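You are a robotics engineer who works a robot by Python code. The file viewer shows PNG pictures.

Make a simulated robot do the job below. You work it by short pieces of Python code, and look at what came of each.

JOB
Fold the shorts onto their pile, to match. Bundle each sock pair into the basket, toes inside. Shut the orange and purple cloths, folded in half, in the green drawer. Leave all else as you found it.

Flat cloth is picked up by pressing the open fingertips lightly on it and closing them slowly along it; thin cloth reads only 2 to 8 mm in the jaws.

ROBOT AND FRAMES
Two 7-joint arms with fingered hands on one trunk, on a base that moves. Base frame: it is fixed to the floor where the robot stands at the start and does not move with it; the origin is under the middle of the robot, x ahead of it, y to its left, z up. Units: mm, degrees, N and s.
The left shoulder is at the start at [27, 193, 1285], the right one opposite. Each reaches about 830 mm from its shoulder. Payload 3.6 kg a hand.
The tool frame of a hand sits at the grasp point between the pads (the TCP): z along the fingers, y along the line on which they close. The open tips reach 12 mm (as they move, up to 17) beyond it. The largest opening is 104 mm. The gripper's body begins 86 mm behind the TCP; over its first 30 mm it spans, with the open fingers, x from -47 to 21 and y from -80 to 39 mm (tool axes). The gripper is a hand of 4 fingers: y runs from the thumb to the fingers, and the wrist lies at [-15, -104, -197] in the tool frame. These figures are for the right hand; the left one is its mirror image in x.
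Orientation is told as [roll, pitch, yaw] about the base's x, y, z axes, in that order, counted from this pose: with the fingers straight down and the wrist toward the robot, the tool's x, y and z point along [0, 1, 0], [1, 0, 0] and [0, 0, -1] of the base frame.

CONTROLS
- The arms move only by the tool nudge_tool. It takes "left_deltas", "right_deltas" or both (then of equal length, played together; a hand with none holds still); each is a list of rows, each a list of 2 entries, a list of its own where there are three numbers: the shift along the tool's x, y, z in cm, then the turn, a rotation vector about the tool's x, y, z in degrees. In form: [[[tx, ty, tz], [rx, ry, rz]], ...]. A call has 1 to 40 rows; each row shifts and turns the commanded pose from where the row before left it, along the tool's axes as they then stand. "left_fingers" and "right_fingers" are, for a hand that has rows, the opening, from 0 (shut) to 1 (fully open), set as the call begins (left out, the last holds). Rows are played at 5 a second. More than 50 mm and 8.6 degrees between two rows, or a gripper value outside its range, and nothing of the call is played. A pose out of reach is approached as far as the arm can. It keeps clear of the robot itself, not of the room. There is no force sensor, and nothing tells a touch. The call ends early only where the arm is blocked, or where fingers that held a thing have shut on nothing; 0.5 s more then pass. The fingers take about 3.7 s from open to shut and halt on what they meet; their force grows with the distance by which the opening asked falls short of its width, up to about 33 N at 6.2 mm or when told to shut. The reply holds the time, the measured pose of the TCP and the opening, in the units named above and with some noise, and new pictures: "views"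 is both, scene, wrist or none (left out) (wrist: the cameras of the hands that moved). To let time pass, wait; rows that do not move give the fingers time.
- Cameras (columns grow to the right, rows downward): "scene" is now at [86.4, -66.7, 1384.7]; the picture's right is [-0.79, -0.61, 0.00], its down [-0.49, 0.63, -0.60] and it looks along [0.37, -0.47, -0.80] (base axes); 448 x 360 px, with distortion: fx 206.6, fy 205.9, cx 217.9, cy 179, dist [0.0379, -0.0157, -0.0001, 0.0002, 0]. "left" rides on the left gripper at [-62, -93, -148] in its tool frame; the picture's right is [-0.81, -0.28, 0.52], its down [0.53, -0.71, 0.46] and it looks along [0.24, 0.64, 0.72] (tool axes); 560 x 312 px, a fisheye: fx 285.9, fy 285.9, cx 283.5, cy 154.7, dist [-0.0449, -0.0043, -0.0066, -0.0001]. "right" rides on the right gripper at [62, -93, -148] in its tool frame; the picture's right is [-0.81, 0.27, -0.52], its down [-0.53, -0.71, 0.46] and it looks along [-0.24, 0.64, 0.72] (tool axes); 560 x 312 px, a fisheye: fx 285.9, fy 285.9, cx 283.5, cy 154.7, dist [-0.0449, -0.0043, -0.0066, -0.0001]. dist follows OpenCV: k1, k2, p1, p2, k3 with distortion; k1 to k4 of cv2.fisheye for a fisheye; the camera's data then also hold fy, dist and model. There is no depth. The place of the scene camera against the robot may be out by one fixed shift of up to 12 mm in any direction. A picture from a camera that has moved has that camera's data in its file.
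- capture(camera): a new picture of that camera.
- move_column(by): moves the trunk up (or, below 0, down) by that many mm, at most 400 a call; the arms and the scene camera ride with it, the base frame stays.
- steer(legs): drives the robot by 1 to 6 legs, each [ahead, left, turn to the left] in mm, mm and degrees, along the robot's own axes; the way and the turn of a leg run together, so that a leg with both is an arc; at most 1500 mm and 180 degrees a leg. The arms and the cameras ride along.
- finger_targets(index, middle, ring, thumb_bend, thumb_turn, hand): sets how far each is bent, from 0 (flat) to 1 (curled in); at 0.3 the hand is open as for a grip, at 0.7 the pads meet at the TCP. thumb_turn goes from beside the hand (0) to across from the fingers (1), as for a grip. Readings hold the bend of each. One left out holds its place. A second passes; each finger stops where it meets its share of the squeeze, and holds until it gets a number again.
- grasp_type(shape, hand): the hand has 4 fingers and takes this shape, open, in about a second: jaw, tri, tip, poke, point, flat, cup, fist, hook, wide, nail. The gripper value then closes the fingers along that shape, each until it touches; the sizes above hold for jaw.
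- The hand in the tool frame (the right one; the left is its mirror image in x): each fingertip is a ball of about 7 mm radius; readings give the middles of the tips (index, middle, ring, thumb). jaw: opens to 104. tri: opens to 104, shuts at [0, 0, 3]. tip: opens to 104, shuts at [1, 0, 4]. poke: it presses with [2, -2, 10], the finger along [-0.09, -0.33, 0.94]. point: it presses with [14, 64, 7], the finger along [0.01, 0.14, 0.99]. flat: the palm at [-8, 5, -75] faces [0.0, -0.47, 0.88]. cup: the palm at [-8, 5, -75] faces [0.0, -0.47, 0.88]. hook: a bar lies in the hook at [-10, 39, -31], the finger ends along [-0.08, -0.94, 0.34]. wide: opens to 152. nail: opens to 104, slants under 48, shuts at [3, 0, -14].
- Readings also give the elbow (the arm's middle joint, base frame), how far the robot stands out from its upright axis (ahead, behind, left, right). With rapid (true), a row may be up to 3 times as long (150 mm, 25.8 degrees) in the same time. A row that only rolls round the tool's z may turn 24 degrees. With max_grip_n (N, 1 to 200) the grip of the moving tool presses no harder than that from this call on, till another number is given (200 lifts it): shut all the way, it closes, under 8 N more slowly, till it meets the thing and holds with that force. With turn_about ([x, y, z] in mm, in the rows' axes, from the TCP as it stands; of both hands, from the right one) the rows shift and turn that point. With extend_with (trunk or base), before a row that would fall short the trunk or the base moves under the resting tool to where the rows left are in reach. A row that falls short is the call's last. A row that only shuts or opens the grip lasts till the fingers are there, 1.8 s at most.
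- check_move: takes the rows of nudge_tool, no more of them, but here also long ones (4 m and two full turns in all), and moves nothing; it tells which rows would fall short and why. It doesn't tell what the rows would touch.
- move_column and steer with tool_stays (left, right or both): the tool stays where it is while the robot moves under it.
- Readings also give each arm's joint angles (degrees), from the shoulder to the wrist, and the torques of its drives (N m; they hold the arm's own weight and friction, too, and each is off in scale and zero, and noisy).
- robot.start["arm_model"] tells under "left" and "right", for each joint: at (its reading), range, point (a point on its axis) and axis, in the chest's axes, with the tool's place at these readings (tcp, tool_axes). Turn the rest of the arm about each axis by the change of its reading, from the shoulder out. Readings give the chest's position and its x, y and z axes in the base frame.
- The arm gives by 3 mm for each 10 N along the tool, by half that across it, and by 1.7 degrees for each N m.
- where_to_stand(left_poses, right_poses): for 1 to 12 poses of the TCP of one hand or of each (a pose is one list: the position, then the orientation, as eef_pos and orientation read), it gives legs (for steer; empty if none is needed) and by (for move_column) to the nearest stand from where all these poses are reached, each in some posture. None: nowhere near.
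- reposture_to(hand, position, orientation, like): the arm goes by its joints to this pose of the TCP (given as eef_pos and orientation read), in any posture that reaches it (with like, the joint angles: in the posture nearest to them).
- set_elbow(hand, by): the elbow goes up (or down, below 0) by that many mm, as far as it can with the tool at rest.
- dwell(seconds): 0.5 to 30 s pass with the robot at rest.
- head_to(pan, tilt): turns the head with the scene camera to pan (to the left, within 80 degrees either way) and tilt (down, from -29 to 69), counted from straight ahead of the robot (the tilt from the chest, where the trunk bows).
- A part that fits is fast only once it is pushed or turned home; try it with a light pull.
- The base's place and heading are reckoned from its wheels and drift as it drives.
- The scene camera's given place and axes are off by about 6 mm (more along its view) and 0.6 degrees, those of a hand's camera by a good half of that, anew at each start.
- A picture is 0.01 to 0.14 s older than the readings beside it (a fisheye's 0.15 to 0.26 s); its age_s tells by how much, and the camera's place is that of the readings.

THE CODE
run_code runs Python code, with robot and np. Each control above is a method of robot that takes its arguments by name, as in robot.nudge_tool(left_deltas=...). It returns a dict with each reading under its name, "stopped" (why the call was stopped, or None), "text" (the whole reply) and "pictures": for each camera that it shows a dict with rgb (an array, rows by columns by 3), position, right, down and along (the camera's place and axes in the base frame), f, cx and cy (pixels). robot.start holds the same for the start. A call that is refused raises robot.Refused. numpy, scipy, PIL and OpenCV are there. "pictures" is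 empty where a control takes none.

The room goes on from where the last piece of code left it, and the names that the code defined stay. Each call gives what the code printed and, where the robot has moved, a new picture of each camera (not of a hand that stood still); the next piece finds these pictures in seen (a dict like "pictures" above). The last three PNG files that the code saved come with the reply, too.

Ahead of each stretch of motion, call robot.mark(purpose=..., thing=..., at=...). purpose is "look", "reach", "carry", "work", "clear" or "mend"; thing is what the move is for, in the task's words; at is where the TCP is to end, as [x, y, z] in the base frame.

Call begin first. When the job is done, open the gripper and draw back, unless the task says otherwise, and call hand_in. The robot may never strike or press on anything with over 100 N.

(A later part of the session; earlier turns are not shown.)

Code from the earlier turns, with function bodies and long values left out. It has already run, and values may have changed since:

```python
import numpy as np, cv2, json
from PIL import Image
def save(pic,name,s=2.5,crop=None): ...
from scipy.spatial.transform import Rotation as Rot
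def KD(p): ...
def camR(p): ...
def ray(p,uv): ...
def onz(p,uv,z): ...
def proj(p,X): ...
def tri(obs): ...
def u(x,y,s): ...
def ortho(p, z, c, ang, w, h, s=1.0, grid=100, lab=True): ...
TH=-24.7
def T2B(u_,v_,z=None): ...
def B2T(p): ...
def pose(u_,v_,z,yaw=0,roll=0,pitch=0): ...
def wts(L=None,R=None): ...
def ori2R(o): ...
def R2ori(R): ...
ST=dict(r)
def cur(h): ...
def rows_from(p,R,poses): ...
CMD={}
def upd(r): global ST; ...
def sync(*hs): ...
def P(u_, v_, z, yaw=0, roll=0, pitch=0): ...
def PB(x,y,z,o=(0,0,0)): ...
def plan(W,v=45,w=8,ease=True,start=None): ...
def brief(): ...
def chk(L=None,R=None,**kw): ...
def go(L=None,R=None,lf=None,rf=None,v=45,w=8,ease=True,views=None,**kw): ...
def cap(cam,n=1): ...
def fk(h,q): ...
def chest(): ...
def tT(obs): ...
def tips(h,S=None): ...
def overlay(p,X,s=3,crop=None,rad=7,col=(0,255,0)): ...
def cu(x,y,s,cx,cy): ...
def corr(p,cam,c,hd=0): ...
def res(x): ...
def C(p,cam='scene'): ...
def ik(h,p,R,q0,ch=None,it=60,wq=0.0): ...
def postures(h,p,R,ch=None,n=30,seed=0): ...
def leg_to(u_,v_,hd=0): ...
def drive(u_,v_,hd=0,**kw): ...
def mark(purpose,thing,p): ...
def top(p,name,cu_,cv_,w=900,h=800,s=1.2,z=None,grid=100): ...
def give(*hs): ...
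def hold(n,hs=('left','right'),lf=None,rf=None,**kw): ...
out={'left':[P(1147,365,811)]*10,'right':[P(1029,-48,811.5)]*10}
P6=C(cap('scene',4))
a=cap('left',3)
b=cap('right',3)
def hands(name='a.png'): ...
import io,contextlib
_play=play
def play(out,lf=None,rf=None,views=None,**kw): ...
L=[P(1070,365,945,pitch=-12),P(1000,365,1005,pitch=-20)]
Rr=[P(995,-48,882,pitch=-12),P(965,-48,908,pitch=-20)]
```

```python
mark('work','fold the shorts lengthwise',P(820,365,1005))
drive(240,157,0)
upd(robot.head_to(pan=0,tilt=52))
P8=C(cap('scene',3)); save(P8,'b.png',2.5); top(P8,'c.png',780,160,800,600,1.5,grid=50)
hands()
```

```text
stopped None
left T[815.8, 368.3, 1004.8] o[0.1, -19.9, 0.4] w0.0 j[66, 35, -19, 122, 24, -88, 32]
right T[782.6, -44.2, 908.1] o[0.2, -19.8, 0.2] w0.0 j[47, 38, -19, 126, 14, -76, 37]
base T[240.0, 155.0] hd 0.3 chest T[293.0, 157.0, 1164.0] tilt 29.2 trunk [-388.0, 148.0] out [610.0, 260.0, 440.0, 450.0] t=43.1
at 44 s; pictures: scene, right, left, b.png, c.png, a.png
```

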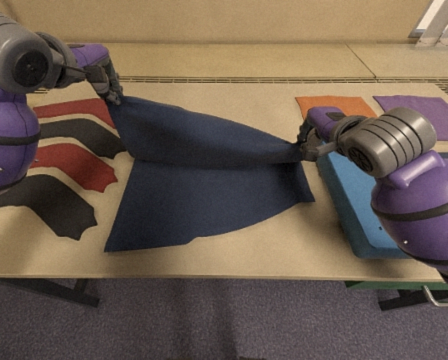

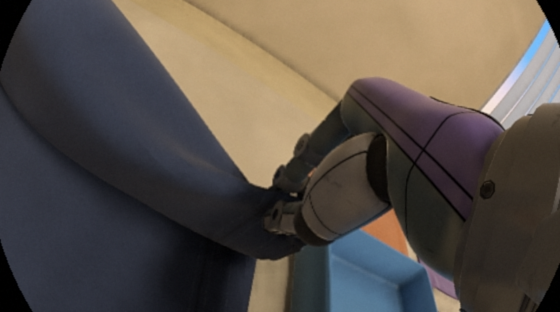

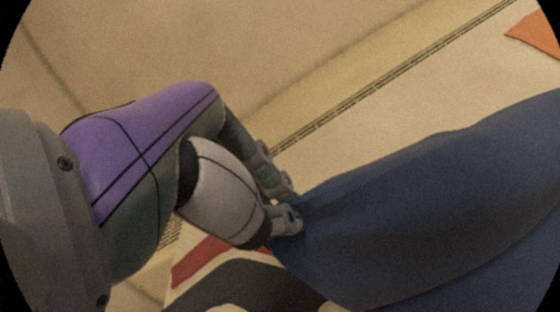

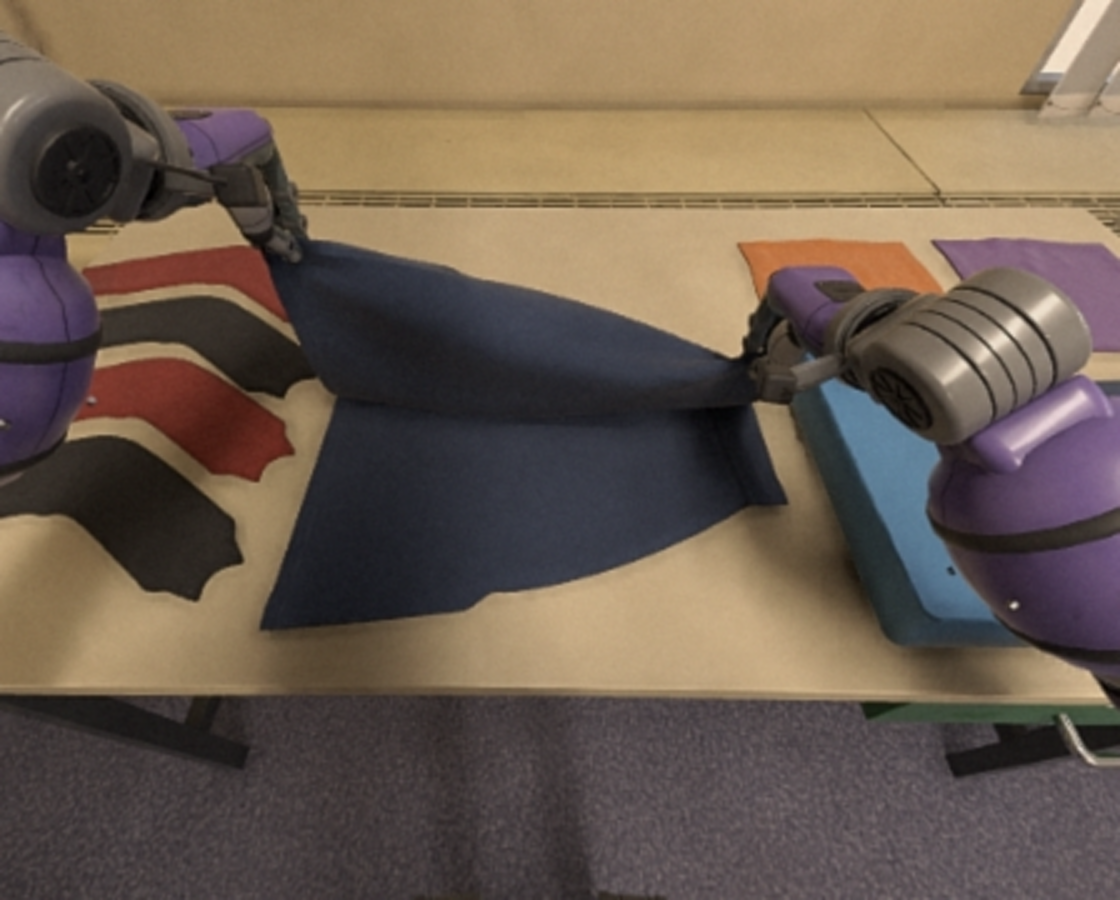

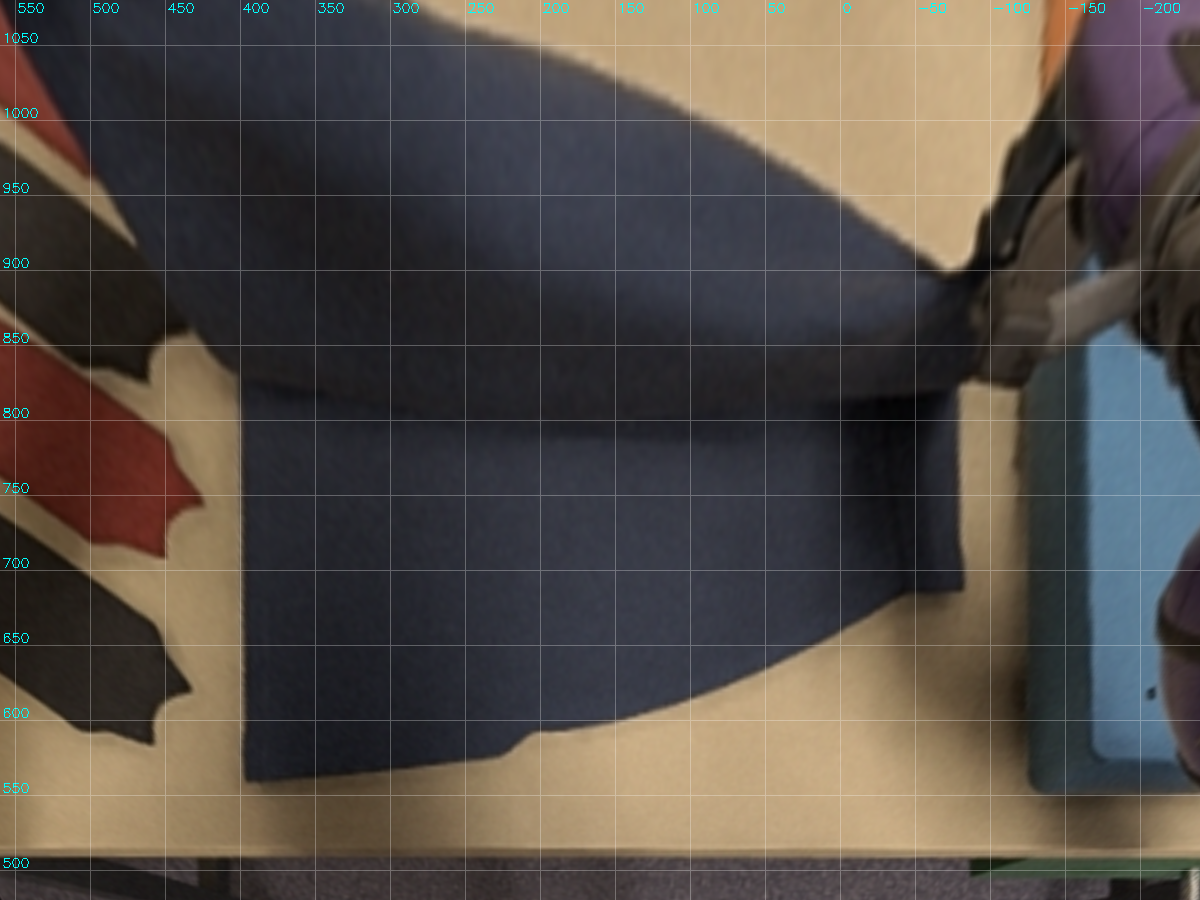

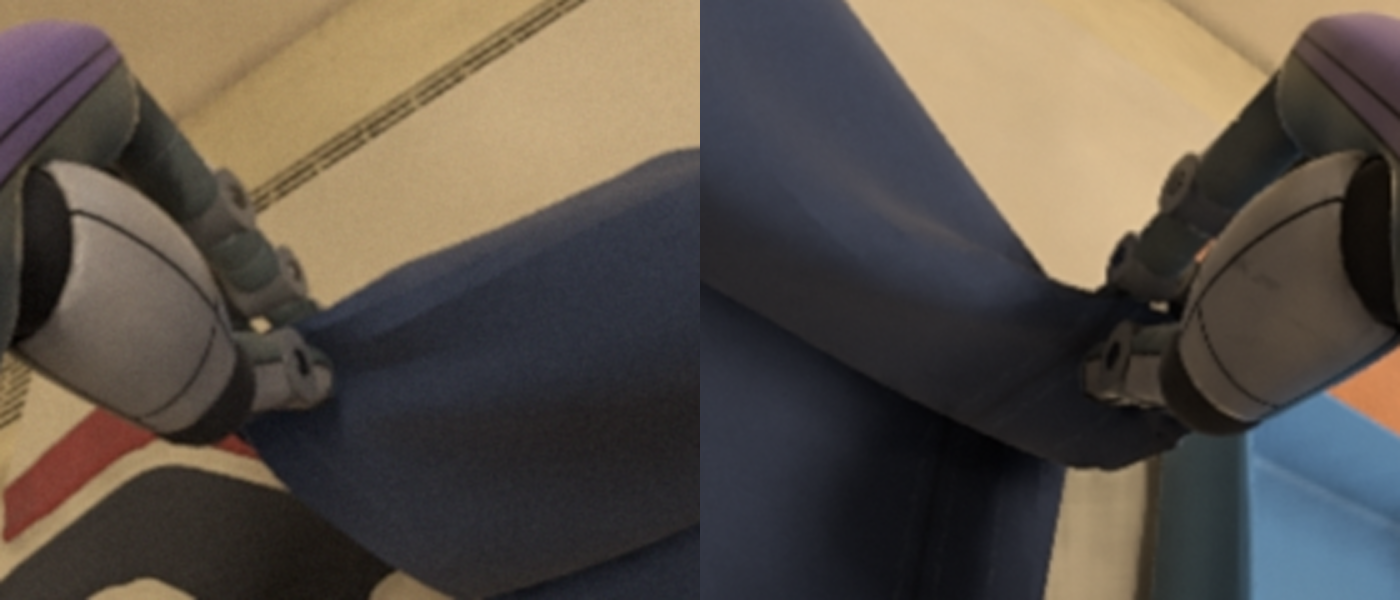

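```python
L=[P(740,366,1000,pitch=-30),P(668,366,940,pitch=-38),P(625,366,875,pitch=-40),P(614,366,835,pitch=-40)]
Rr=[P(778,-46,903,pitch=-27),P(765,-46,884,pitch=-33),P(752,-46,855,pitch=-35),P(745,-46,832,pitch=-35)]
if chk(L,Rr,v=28):
    mark('work','fold the shorts lengthwise',L[-1])
    go(L,Rr,v=28); brief(); give()
    P8=C(cap('scene',3)); save(P8,'b.png',2.5); top(P8,'c.png',750,160,800,600,1.5,grid=50)
    hands()
```

```text
12 rows: left hand would fall short: row 4, 5, 6, 7, 8, 9, 10, 11 (row 4: joint 4 at its end (1 is at the shoulder); short by 12.0 mm and 1.0 degrees; another posture of the arm reaches the last pose; with extend_with the robot looks for a place from which the rows are in reach)
at 44 s; pictures: scene
```

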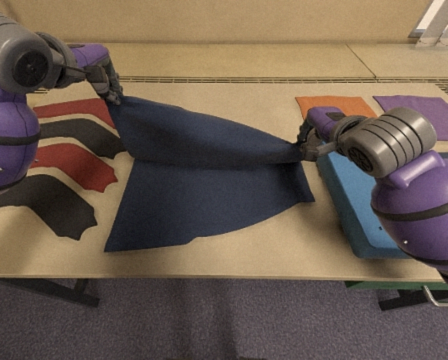

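```python
mark('work','fold the shorts lengthwise',L[-1])
r=upd(robot.move_column(by=120,tool_stays='both'));print(r['stopped']);sync();brief()
if chk(L,Rr,v=28):
    go(L,Rr,v=28); brief(); give()
    P8=C(cap('scene',3)); save(P8,'b.png',2.5); top(P8,'c.png',750,160,800,600,1.5,grid=50)
    hands()
```

```text
None
left T[814.7, 367.8, 1003.7] o[0.1, -19.8, 0.4] w0.0 j[41, 33, -26, 105, 13, -64, 34]
right T[781.3, -43.7, 906.9] o[0.2, -19.8, 0.2] w0.0 j[28, 33, -27, 103, 3, -51, 40]
base T[240.0, 155.0] hd 0.3 chest T[245.0, 157.0, 1290.0] tilt 13.7 trunk [-508.0, 28.0] out [610.0, 260.0, 430.0, 430.0] t=46.7
12 rows: every row is in reach
left T[614.1, 366.6, 835.4] o[-0.1, -40.3, -0.0] w0.0 j[-16, 7, 0, 109, -51, -2, 58]
right T[745.6, -46.2, 833.1] o[0.1, -35.1, -0.0] w0.0 j[9, 18, -14, 94, -31, -19, 51]
base T[240.0, 155.0] hd 0.3 chest T[245.0, 157.0, 1291.0] tilt 13.7 trunk [-508.0, 28.0] out [530.0, 260.0, 310.0, 350.0] t=49.4
left cmd z 835.0 err [0.1 0.6 0.4] w 0.0 tq [0.84, 2.91, 1.51, 7.72, -0.16, -0.06, 0.04] tipz [4.0, 2.7, 1.9, 2.5] tipy [4.6, 1.0, 0.3, -10.4]
right cmd z 832.0 err [ 0.6 -0.2  1.1] w 0.0 tq [9.43, 4.49, 3.51, 7.08, -0.69, 0.28, -0.13] tipz [4.5, 5.1, 0.7, 3.6] tipy [3.9, 2.6, 0.1, -11.8]
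at 50 s; pictures: scene, right, left, b.png, c.png, a.png
```

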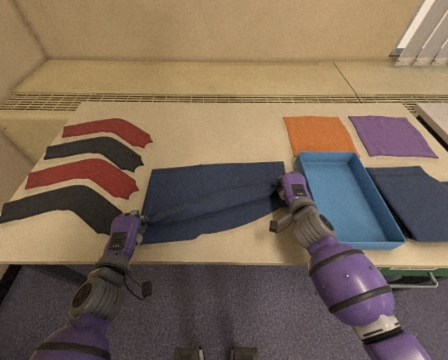

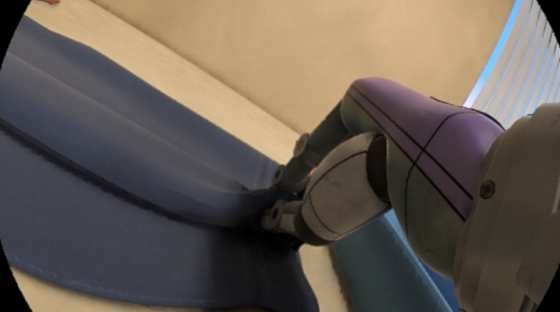

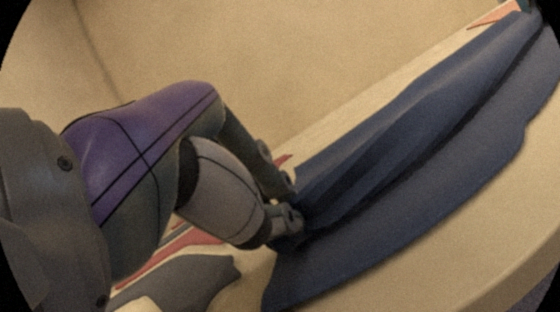

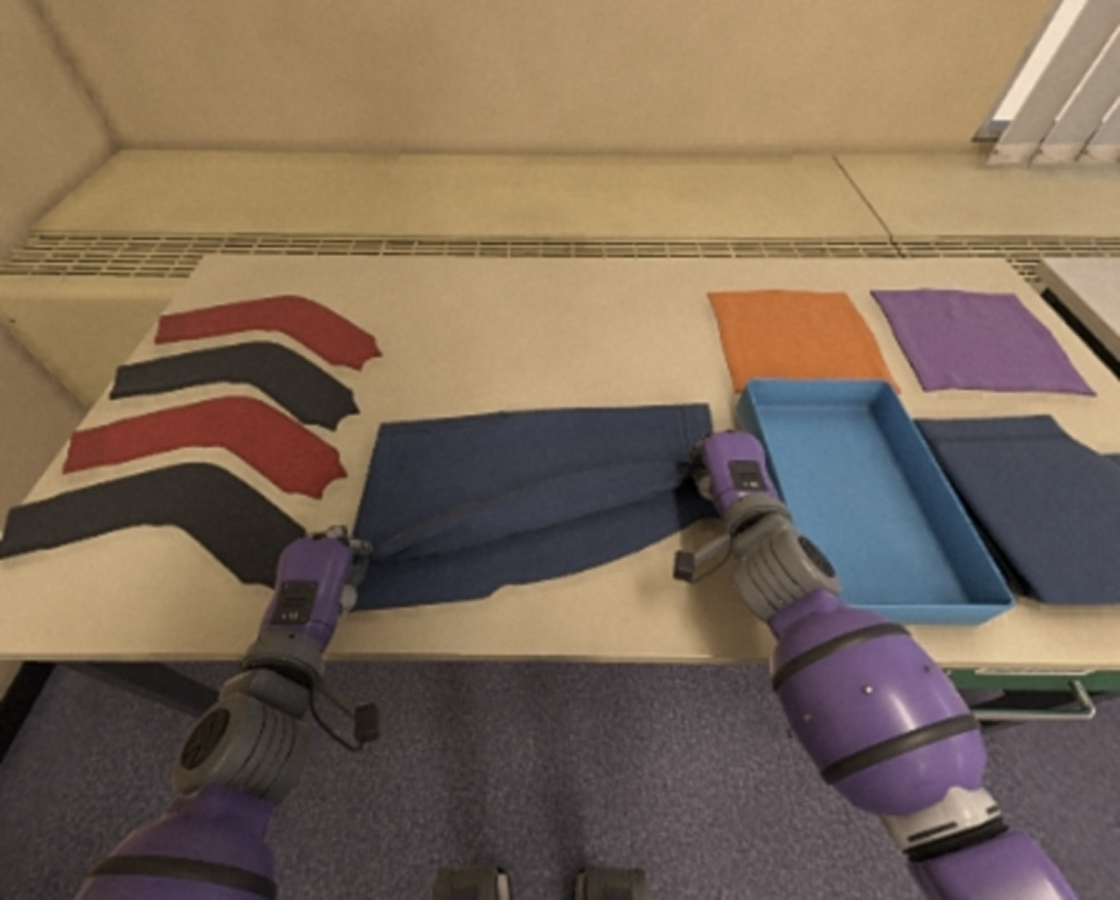

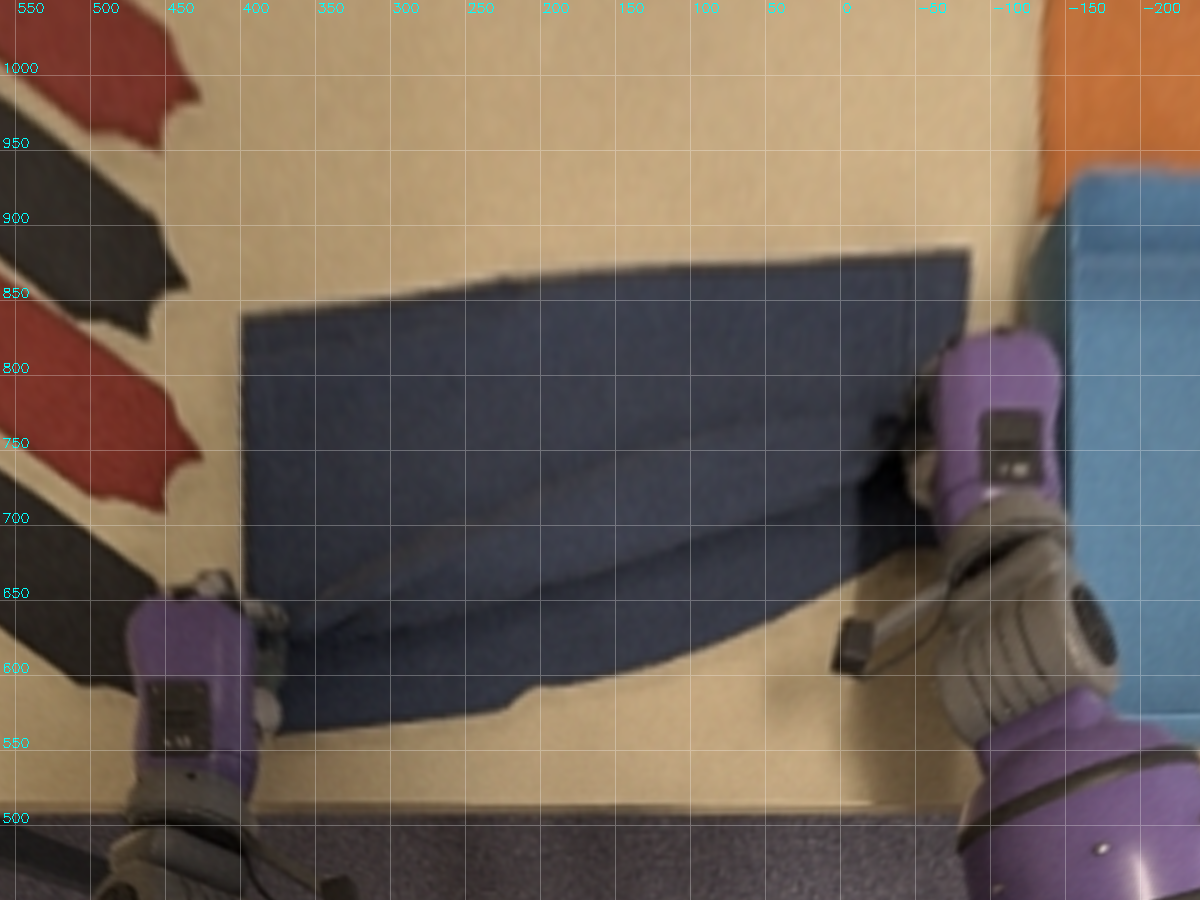

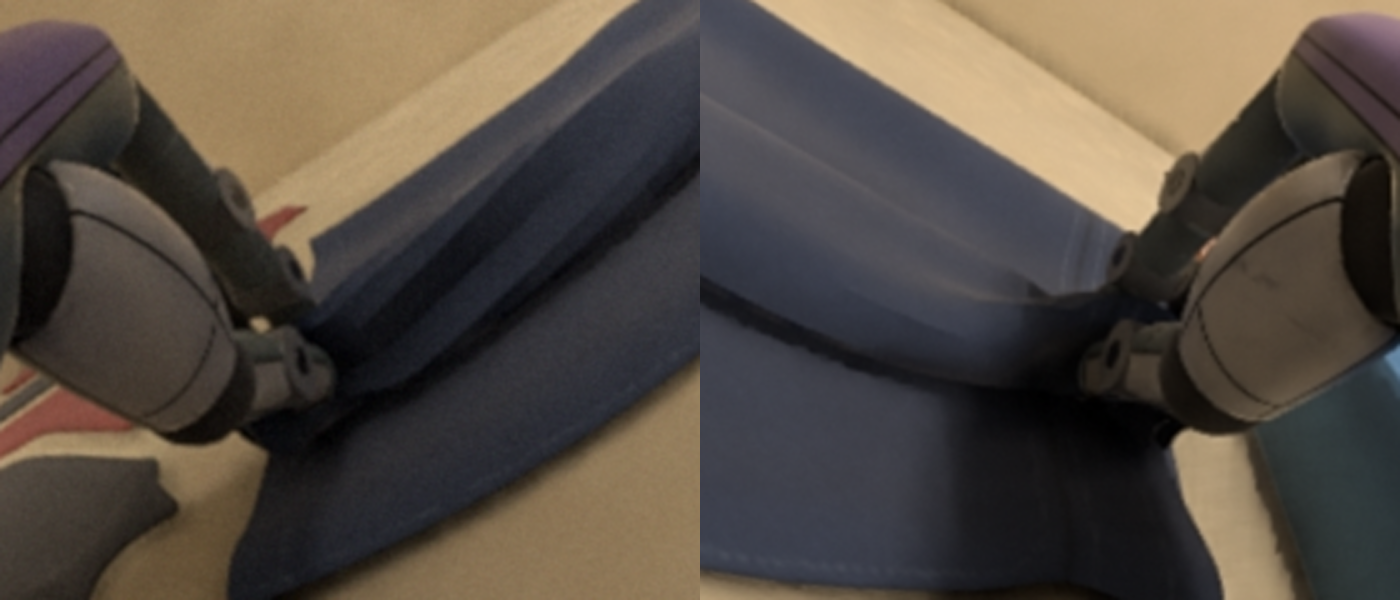

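```python
mark('clear','the shorts',P(606,366,835))
out=plan({'left':[P(608,366,835,pitch=-34)],'right':[P(737,-46,833,pitch=-30)]},v=2.5,w=1.5)
play(out,.3,.3); brief()
P8=C(cap('scene',3)); top(P8,'c.png',750,160,700,500,1.7,grid=50)
hands()
```

```text
left T[608.5, 366.6, 835.9] o[-0.1, -34.4, 0.2] w32.9 j[-16, 19, -9, 113, -45, -17, 61]
right T[737.4, -46.4, 834.1] o[-0.1, -30.1, -0.0] w31.7 j[10, 24, -19, 97, -23, -28, 49]
base T[240.0, 155.0] hd 0.3 chest T[244.0, 157.0, 1291.0] tilt 13.5 trunk [-508.0, 28.0] out [540.0, 260.0, 360.0, 380.0] t=51.9
at 52 s; pictures: scene, right, left, c.png, a.png
```

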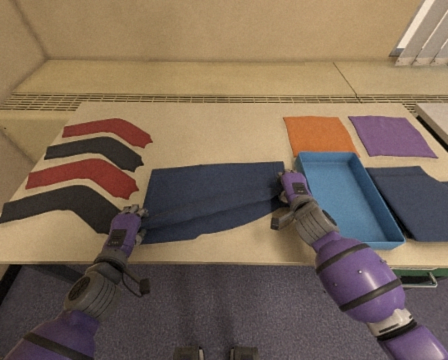

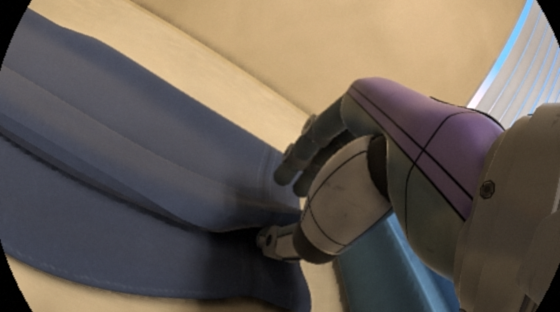

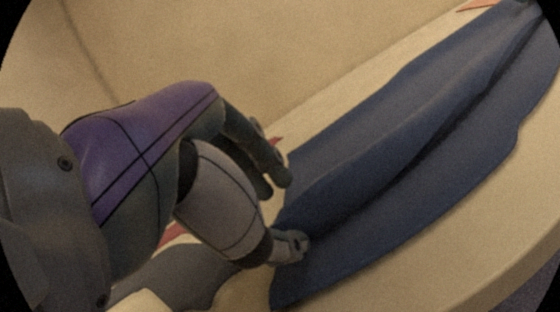

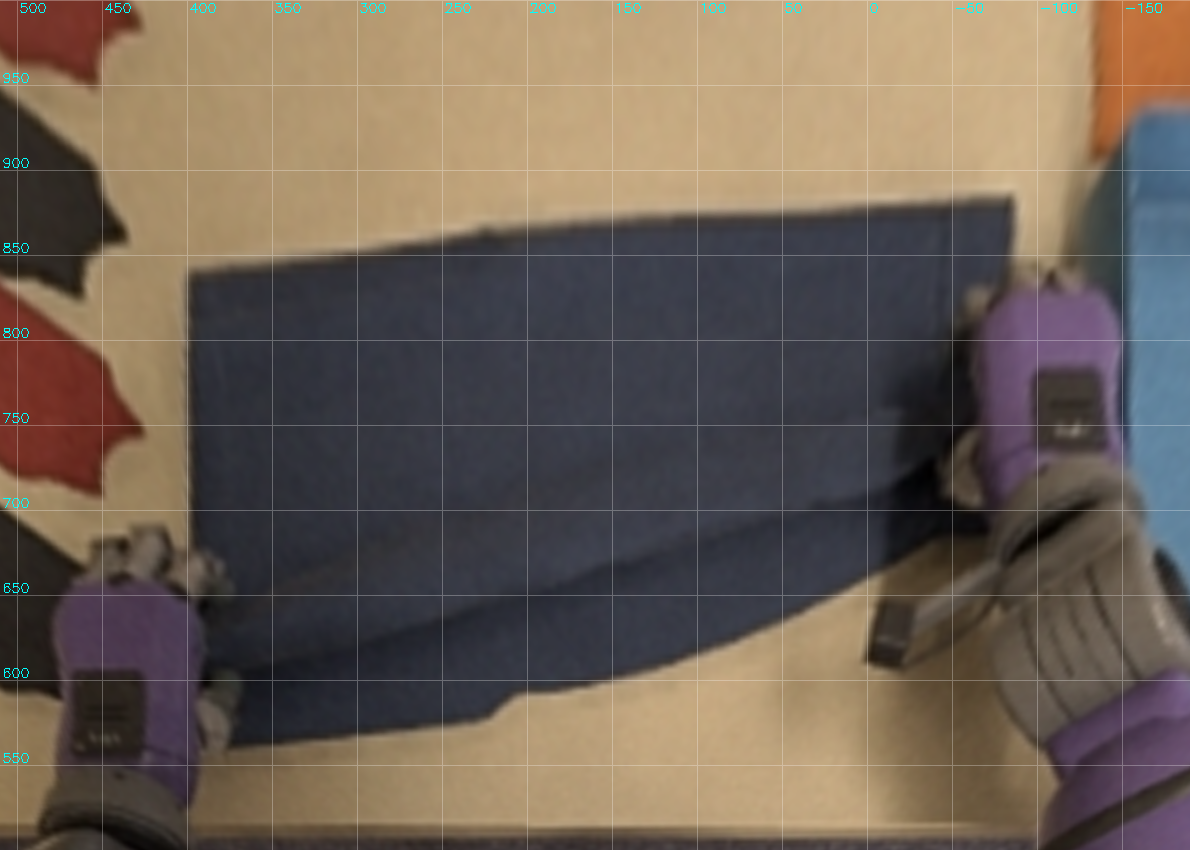

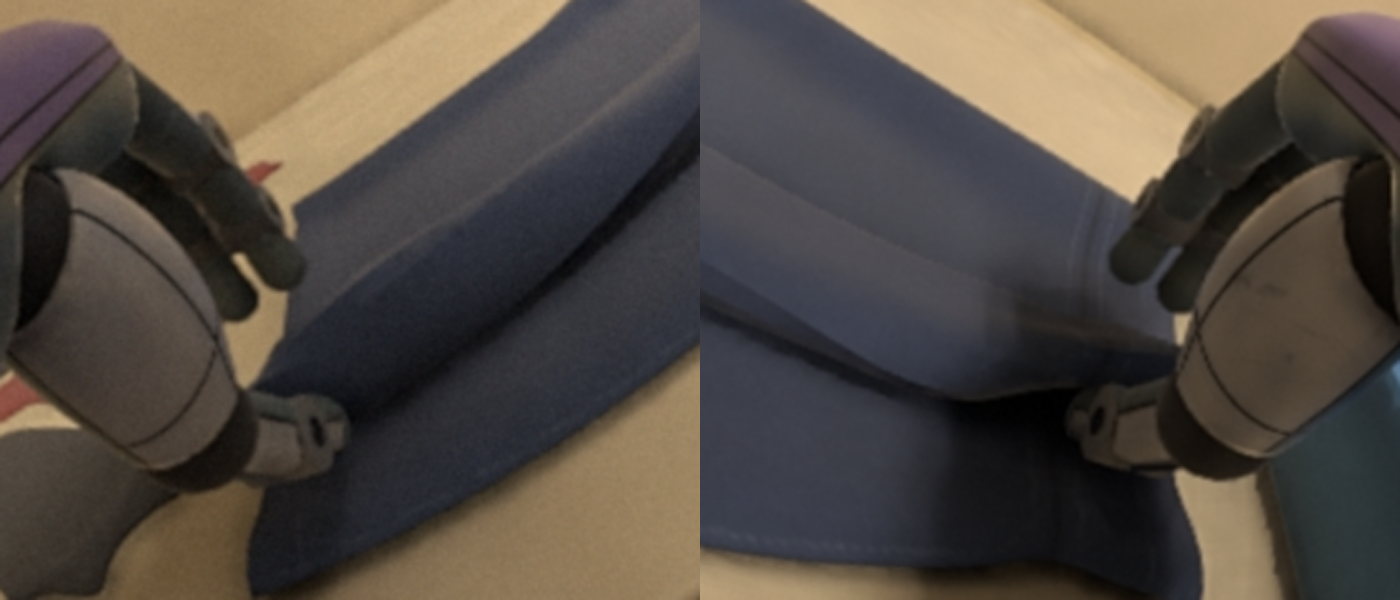

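```python
L=[P(570,366,837,pitch=-28),P(535,366,845,pitch=-22)];Rr=[P(698,-46,835,pitch=-26),P(660,-46,845,pitch=-22)]
if chk(L,Rr,v=16):
    mark('clear','the shorts',L[-1])
    go(L,Rr,v=16); brief()
P8=C(cap('scene',3)); top(P8,'c.png',750,160,700,500,1.7,grid=50)
hands()
```

```text
6 rows: every row is in reach
left T[535.6, 366.2, 845.8] o[-0.2, -22.0, 0.2] w32.9 j[-25, 32, -13, 128, -30, -34, 56]
right T[660.9, -46.7, 846.3] o[-0.2, -22.3, -0.1] w31.7 j[0, 31, -20, 114, -16, -41, 48]
base T[240.0, 155.0] hd 0.3 chest T[245.0, 157.0, 1291.0] tilt 13.6 trunk [-508.0, 28.0] out [470.0, 260.0, 420.0, 420.0] t=53.7
at 54 s; pictures: scene, right, left, c.png, a.png
```

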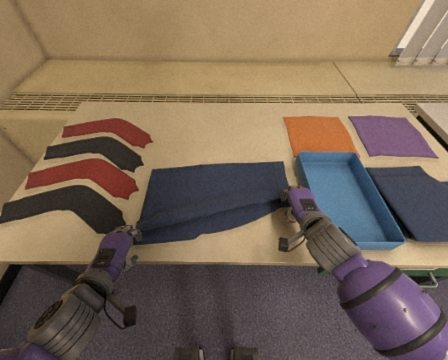

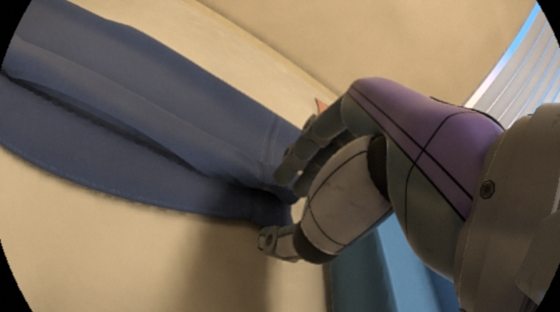

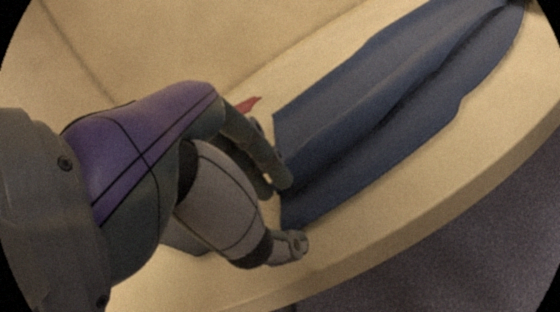

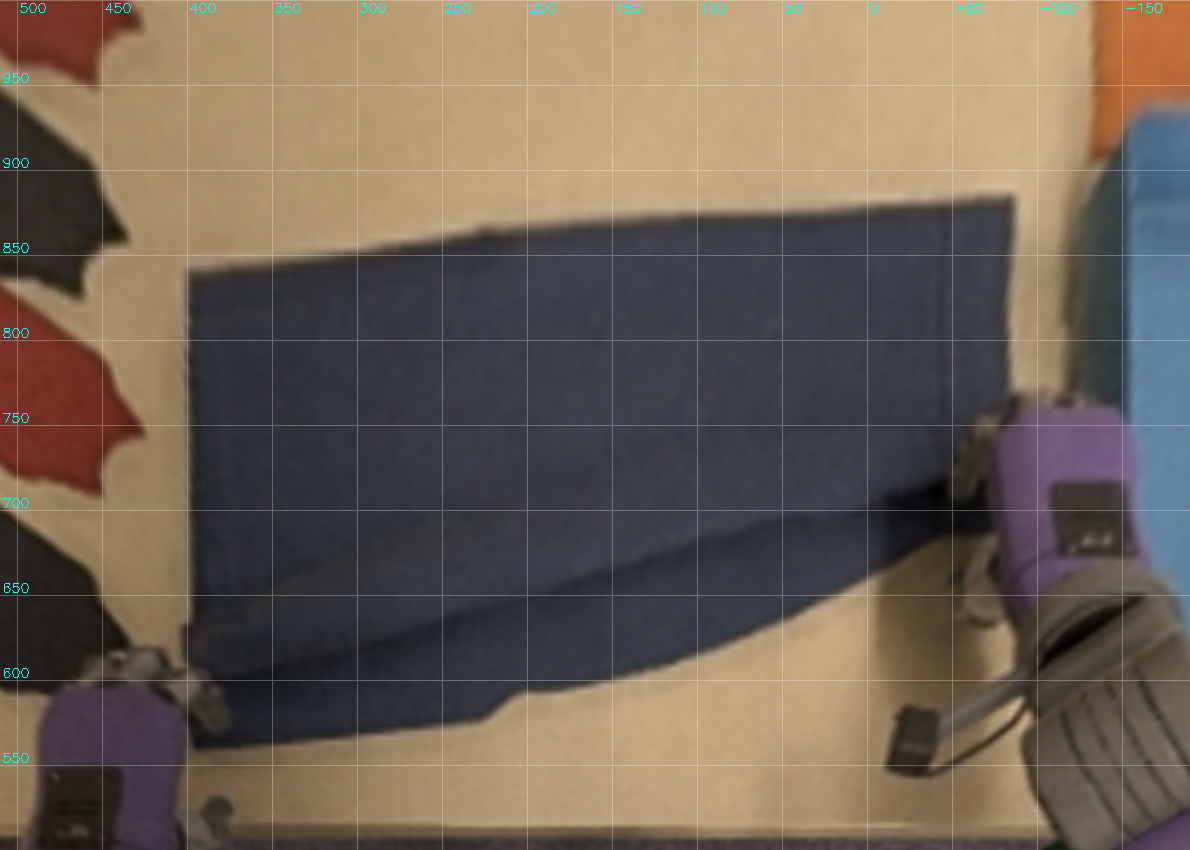

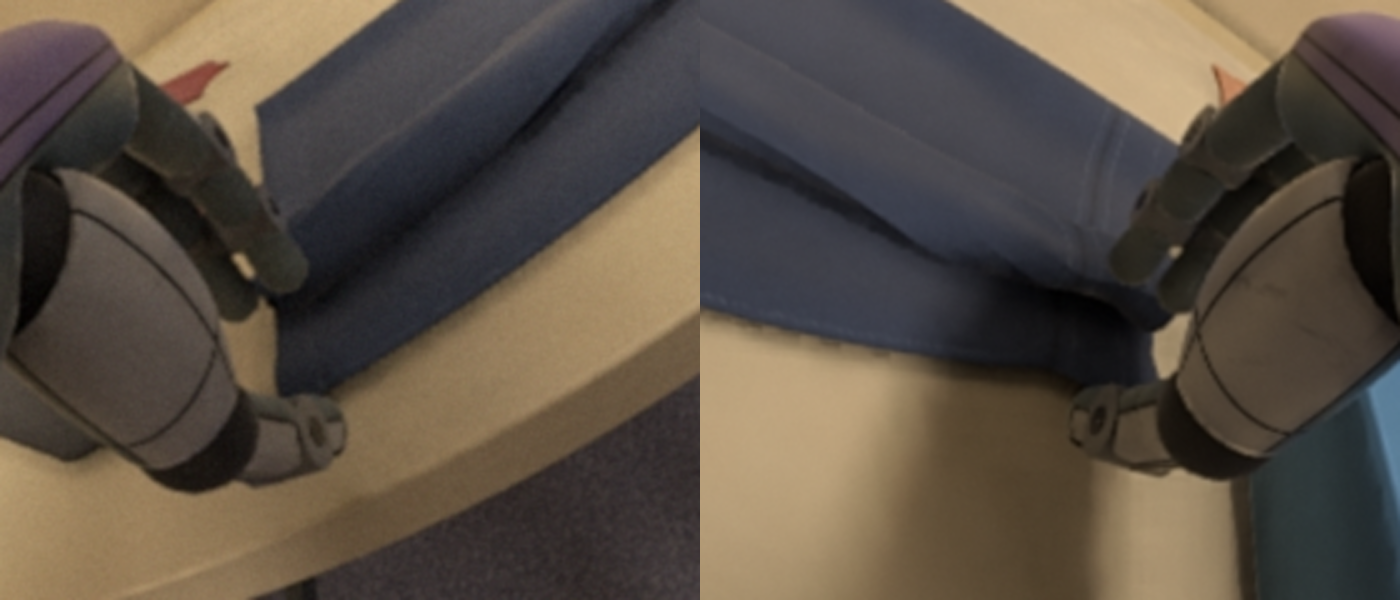

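```python
mark('look','the pile of shorts',CMD['right'])
upd(robot.head_to(pan=-42,tilt=42))
P9=C(cap('scene',10)); save(P9,'a.png',7,crop=(160,110,340,250))
top(P9,'b.png',720,-500,500,450,2.2,z=815,grid=50)
```

```text
at 55 s; pictures: scene, a.png, b.png
```

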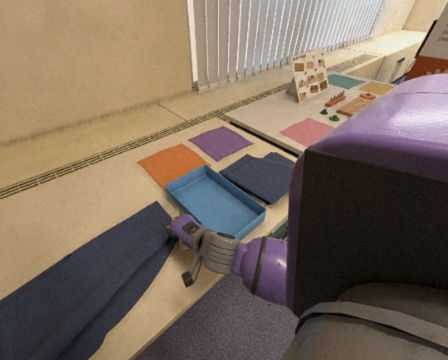

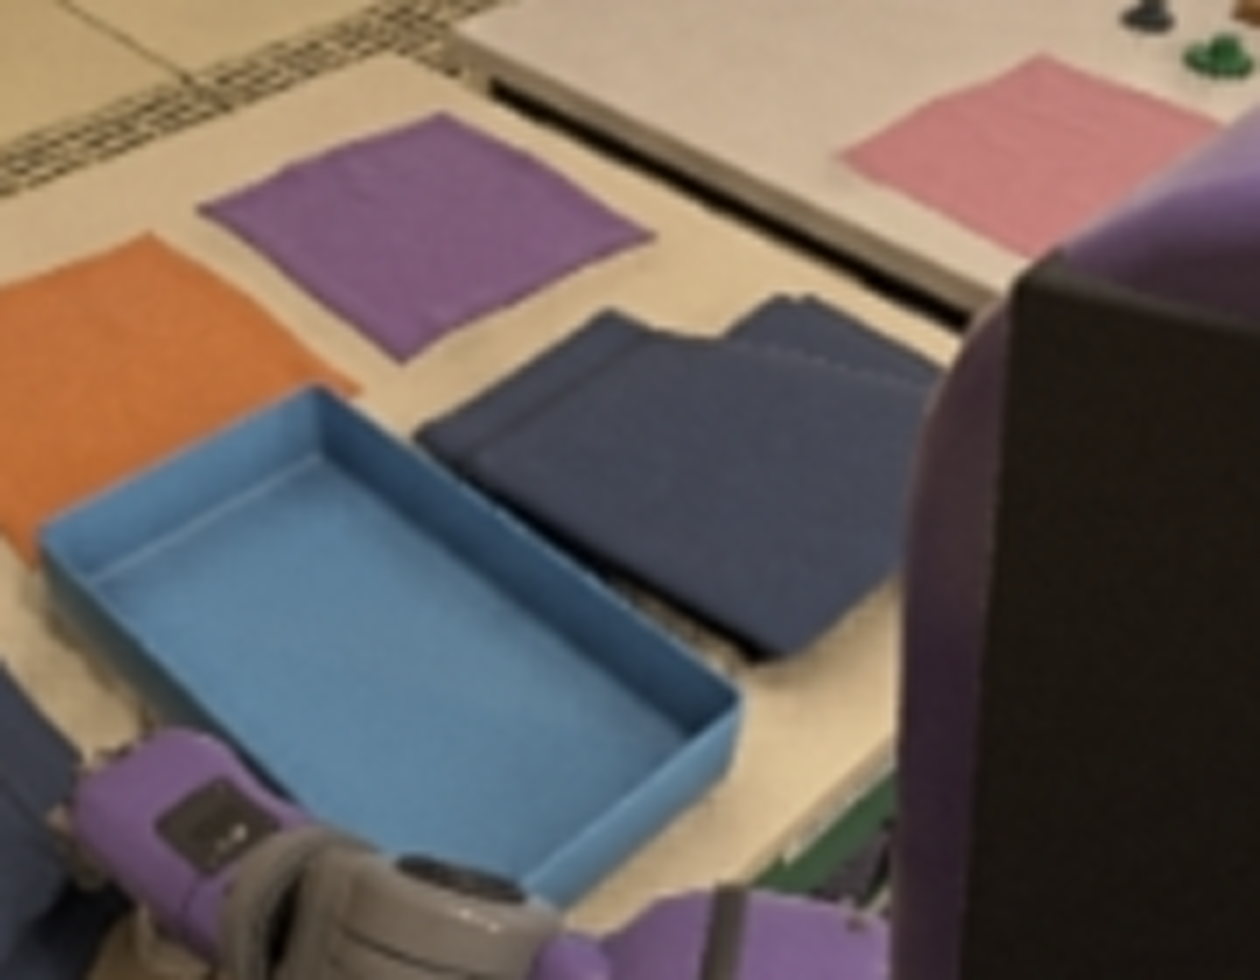

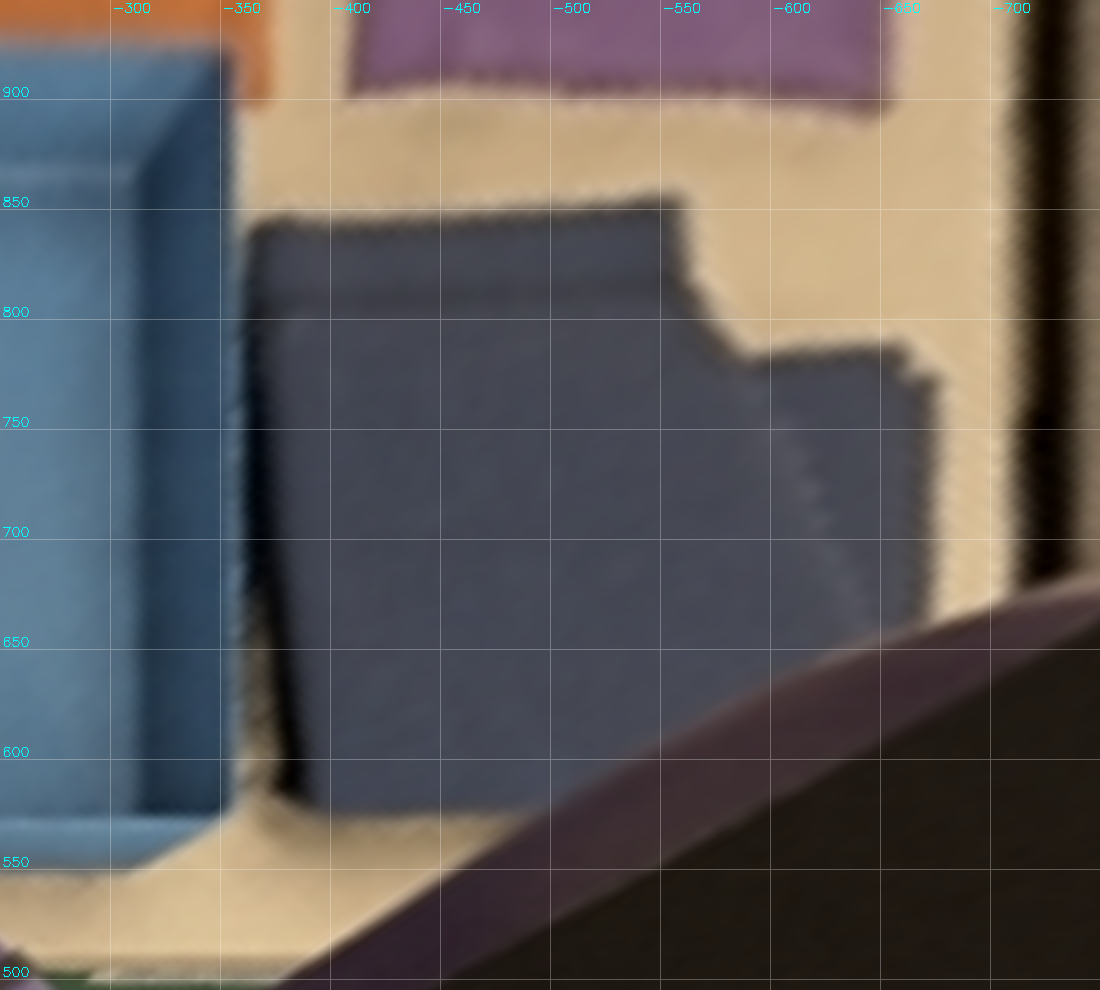

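```python
CHS={0:(8,1290.5,13.6),-120:(55,1164,29.2)}
def chest_at(u_,v_,hd=0,col=0):
    x,z,t=CHS[col]; Rz=Rot.from_euler('z',TH+hd,degrees=True).as_matrix()
    return T2B(u_,v_,0)+Rz@np.array([x,0,z]), Rz@Rot.from_euler('y',t,degrees=True).as_matrix()
def nat(h,ps,ch,n=24):
    S=[s for s in postures(h,*ps,ch,n=n) if s[1][5]<=5]
    return [(s[0],s[1],B2T(s[2]).round().astype(int).tolist()) for s in S[:2]]
for st in ((240,155,0,-120),(350,260,0,0),(350,200,0,0),(330,280,-20,0),(330,330,-30,0)):
    ch=chest_at(*st); print(st)
    print('  L',nat('left',P(835,180,812,yaw=-90),ch)); print('  R',nat('right',P(625,180,812,yaw=-90),ch))
```

```text
(240, 155, 0, -120)
  L [(37, [88, 14, -50, 54, 80, -77, -65], [584, 400, 1008]), (37, [88, 14, -51, 54, 81, -77, -65], [586, 402, 1010])]
  R []
(350, 260, 0, 0)
  L [(25, [60, 2, -55, 48, 72, -61, -65], [615, 437, 1082]), (24, [60, 1, -55, 47, 71, -61, -65], [615, 437, 1082])]
  R [(5, [2, -16, -27, 102, -56, -110, 102], [346, 168, 990]), (3, [99, -7, -144, 103, 87, -74, -159], [682, 121, 1237])]
(350, 200, 0, 0)
  L [(35, [59, 12, -58, 56, 78, -61, -66], [610, 430, 1080]), (33, [57, 10, -53, 56, 74, -63, -67], [606, 425, 1073])]
  R [(3, [99, -18, -144, 93, 96, -72, -162], [667, 118, 1240])]
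(330, 280, -20, 0)
  L [(49, [56, 26, -57, 65, 78, -52, -51], [658, 487, 1083]), (47, [53, 24, -50, 65, 73, -56, -52], [647, 481, 1070])]
  R [(3, [70, 1, -108, 90, 48, -110, 169], [536, 21, 1105]), (3, [15, -13, -44, 90, -45, -112, 103], [347, 165, 987])]
(330, 330, -30, 0)
  L [(55, [54, 32, -57, 70, 76, -48, -42], [690, 513, 1086]), (54, [52, 31, -51, 70, 72, -51, -43], [681, 510, 1076])]
  R [(9, [76, -1, -115, 89, 49, -104, 163], [507, 42, 1129]), (4, [20, -9, -50, 89, -38, -111, 100], [339, 184, 985])]
at 55 s; pictures: none, as the robot has not moved
```

```python
for st in ((330,280,-20,0),(330,320,-28,0),(300,300,-25,0)):
    ch=chest_at(*st); print(st)
    print('  L',nat('left',P(835,180,812,yaw=-90),ch,14)[:1])
    for y in (-55,-70): print('  R',y,nat('right',P(625,180,812,yaw=y),ch,20))
    print('  up L',nat('left',P(790,110,1130,yaw=-55,pitch=-25),ch,14)[:1]);print('  up R',nat('right',P(670,-60,1130,yaw=-35,pitch=-25),ch,14)[:1])
st=(200,-510,0,0);ch=chest_at(*st)
for uu,z,pt in((800,1100,-30),(690,950,-35),(580,835,-35)):
    print(uu,z,nat('left',P(uu,-410,z,pitch=pt),ch,14)[:1],nat('right',P(uu,-620,z,pitch=pt,yaw=25),ch,14)[:1])
```

```text
(330, 280, -20, 0)
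  L [(49, [56, 26, -57, 65, 78, -52, -51], [658, 487, 1083])]
  R -55 [(18, [7, -5, -45, 104, -45, -93, 73], [290, 140, 976]), (14, [16, 3, -56, 104, -34, -101, 84], [323, 86, 974])]
  R -70 [(10, [75, 3, -117, 98, 42, -105, 160], [546, 9, 1124]), (8, [4, -15, -39, 98, -55, -94, 80], [298, 191, 989])]
  up L [(21, [68, 36, -52, 123, 35, -66, 38], [691, 527, 1144])]
  up R []
(330, 320, -28, 0)
  L [(54, [55, 31, -57, 69, 76, -49, -44], [683, 508, 1085])]
  R -55 [(19, [17, 3, -55, 104, -32, -96, 77], [298, 125, 974]), (18, [18, 4, -56, 104, -31, -97, 78], [301, 118, 975])]
  R -70 [(13, [75, 3, -117, 98, 38, -102, 151], [506, 18, 1126]), (11, [19, -1, -55, 98, -34, -104, 88], [319, 142, 977])]
  up L [(20, [69, 39, -54, 124, 31, -68, 45], [724, 531, 1154])]
  up R [(7, [64, 52, -50, 137, 17, -93, 67], [311, -149, 1165])]
(300, 300, -25, 0)
  L [(50, [58, 27, -56, 58, 82, -52, -55], [651, 479, 1091])]
  R -55 [(19, [77, 4, -118, 98, 33, -96, 141], [493, 2, 1133]), (18, [21, 0, -55, 98, -31, -97, 80], [306, 109, 979])]
  R -70 [(16, [78, 0, -118, 92, 43, -99, 152], [505, 23, 1138]), (11, [22, -5, -53, 92, -34, -104, 91], [322, 135, 983])]
  up L [(25, [74, 42, -59, 119, 36, -60, 43], [689, 540, 1177])]
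  up R [(9, [66, 48, -52, 135, 15, -97, 69], [324, -162, 1162])]
800 1100 [(35, [104, 39, -103, 109, 16, -67, 94], [487, -142, 1282])] [(39, [54, 34, -32, 105, 36, -53, 17], [420, -865, 1099])]
690 950 [(26, [27, 32, -48, 118, -30, -61, 66], [312, -169, 1023])] [(29, [29, 47, -44, 115, -6, -29, 53], [307, -917, 1071])]
580 835 [(33, [12, 35, -57, 111, -59, -58, 91], [234, -159, 1015])] [(34, [8, 46, -46, 110, -60, -23, 94], [223, -910, 1051])]
at 55 s; pictures: none, as the robot has not moved
```

```python
upd(robot.head_to(pan=0,tilt=52))
def F(uf,v_,zb,pitch=8,half=59):
    a=np.radians(pitch); return P(uf-(half*np.cos(a)-4*np.sin(a)),v_,zb+7+half*np.sin(a)+4*np.cos(a),pitch=pitch)
L=[P(640,360,895,yaw=-20,pitch=-12),P(740,335,920,yaw=-50),P(760,330,920,yaw=-55)]
Rr=[P(680,-47,868,pitch=-8),F(748,-42,835),F(748,-41,810)]
st={'left':L[-1],'right':Rr[-1]}
R2=[F(718,14,809),F(684,74,809),F(656,144,809),F(628,214,809),F(598,285,812),F(575,300,840)]
if chk(L+[L[-1]]*6,Rr+R2,v=30):
    mark('mend','curled edge of the shorts',R2[-1])
    go(L,Rr,lf=.55,rf=1,v=[28,28,10],w=6); brief(); give('right')
    P8=C(cap('scene',3)); top(P8,'c.png',750,160,700,500,1.7,grid=50)
    save(cap('right',3),'a.png',2.5)
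```

```text
24 rows: every row is in reach
left T[760.4, 329.7, 921.5] o[0.1, -0.3, -54.9] w56.0 j[58, 42, -50, 84, 75, -58, -30]
right T[690.4, -41.6, 829.9] o[-0.1, 7.8, 0.1] w103.0 j[28, 32, -29, 100, 20, -71, 33]
base T[240.0, 155.0] hd 0.3 chest T[245.0, 157.0, 1291.0] tilt 13.6 trunk [-508.0, 28.0] out [590.0, 260.0, 460.0, 430.0] t=59.8
right cmd z 829.2 err [ 0.3 -0.6  0.7] w 103.0 tq [13.16, 4.86, 4.15, 6.21, -0.49, 0.52, -0.08] tipz [3.7, 4.2, -0.8, 1.9] tipy [54.7, 58.8, 59.1, -59.0]
at 60 s; pictures: scene, right, left, c.png, a.png
```

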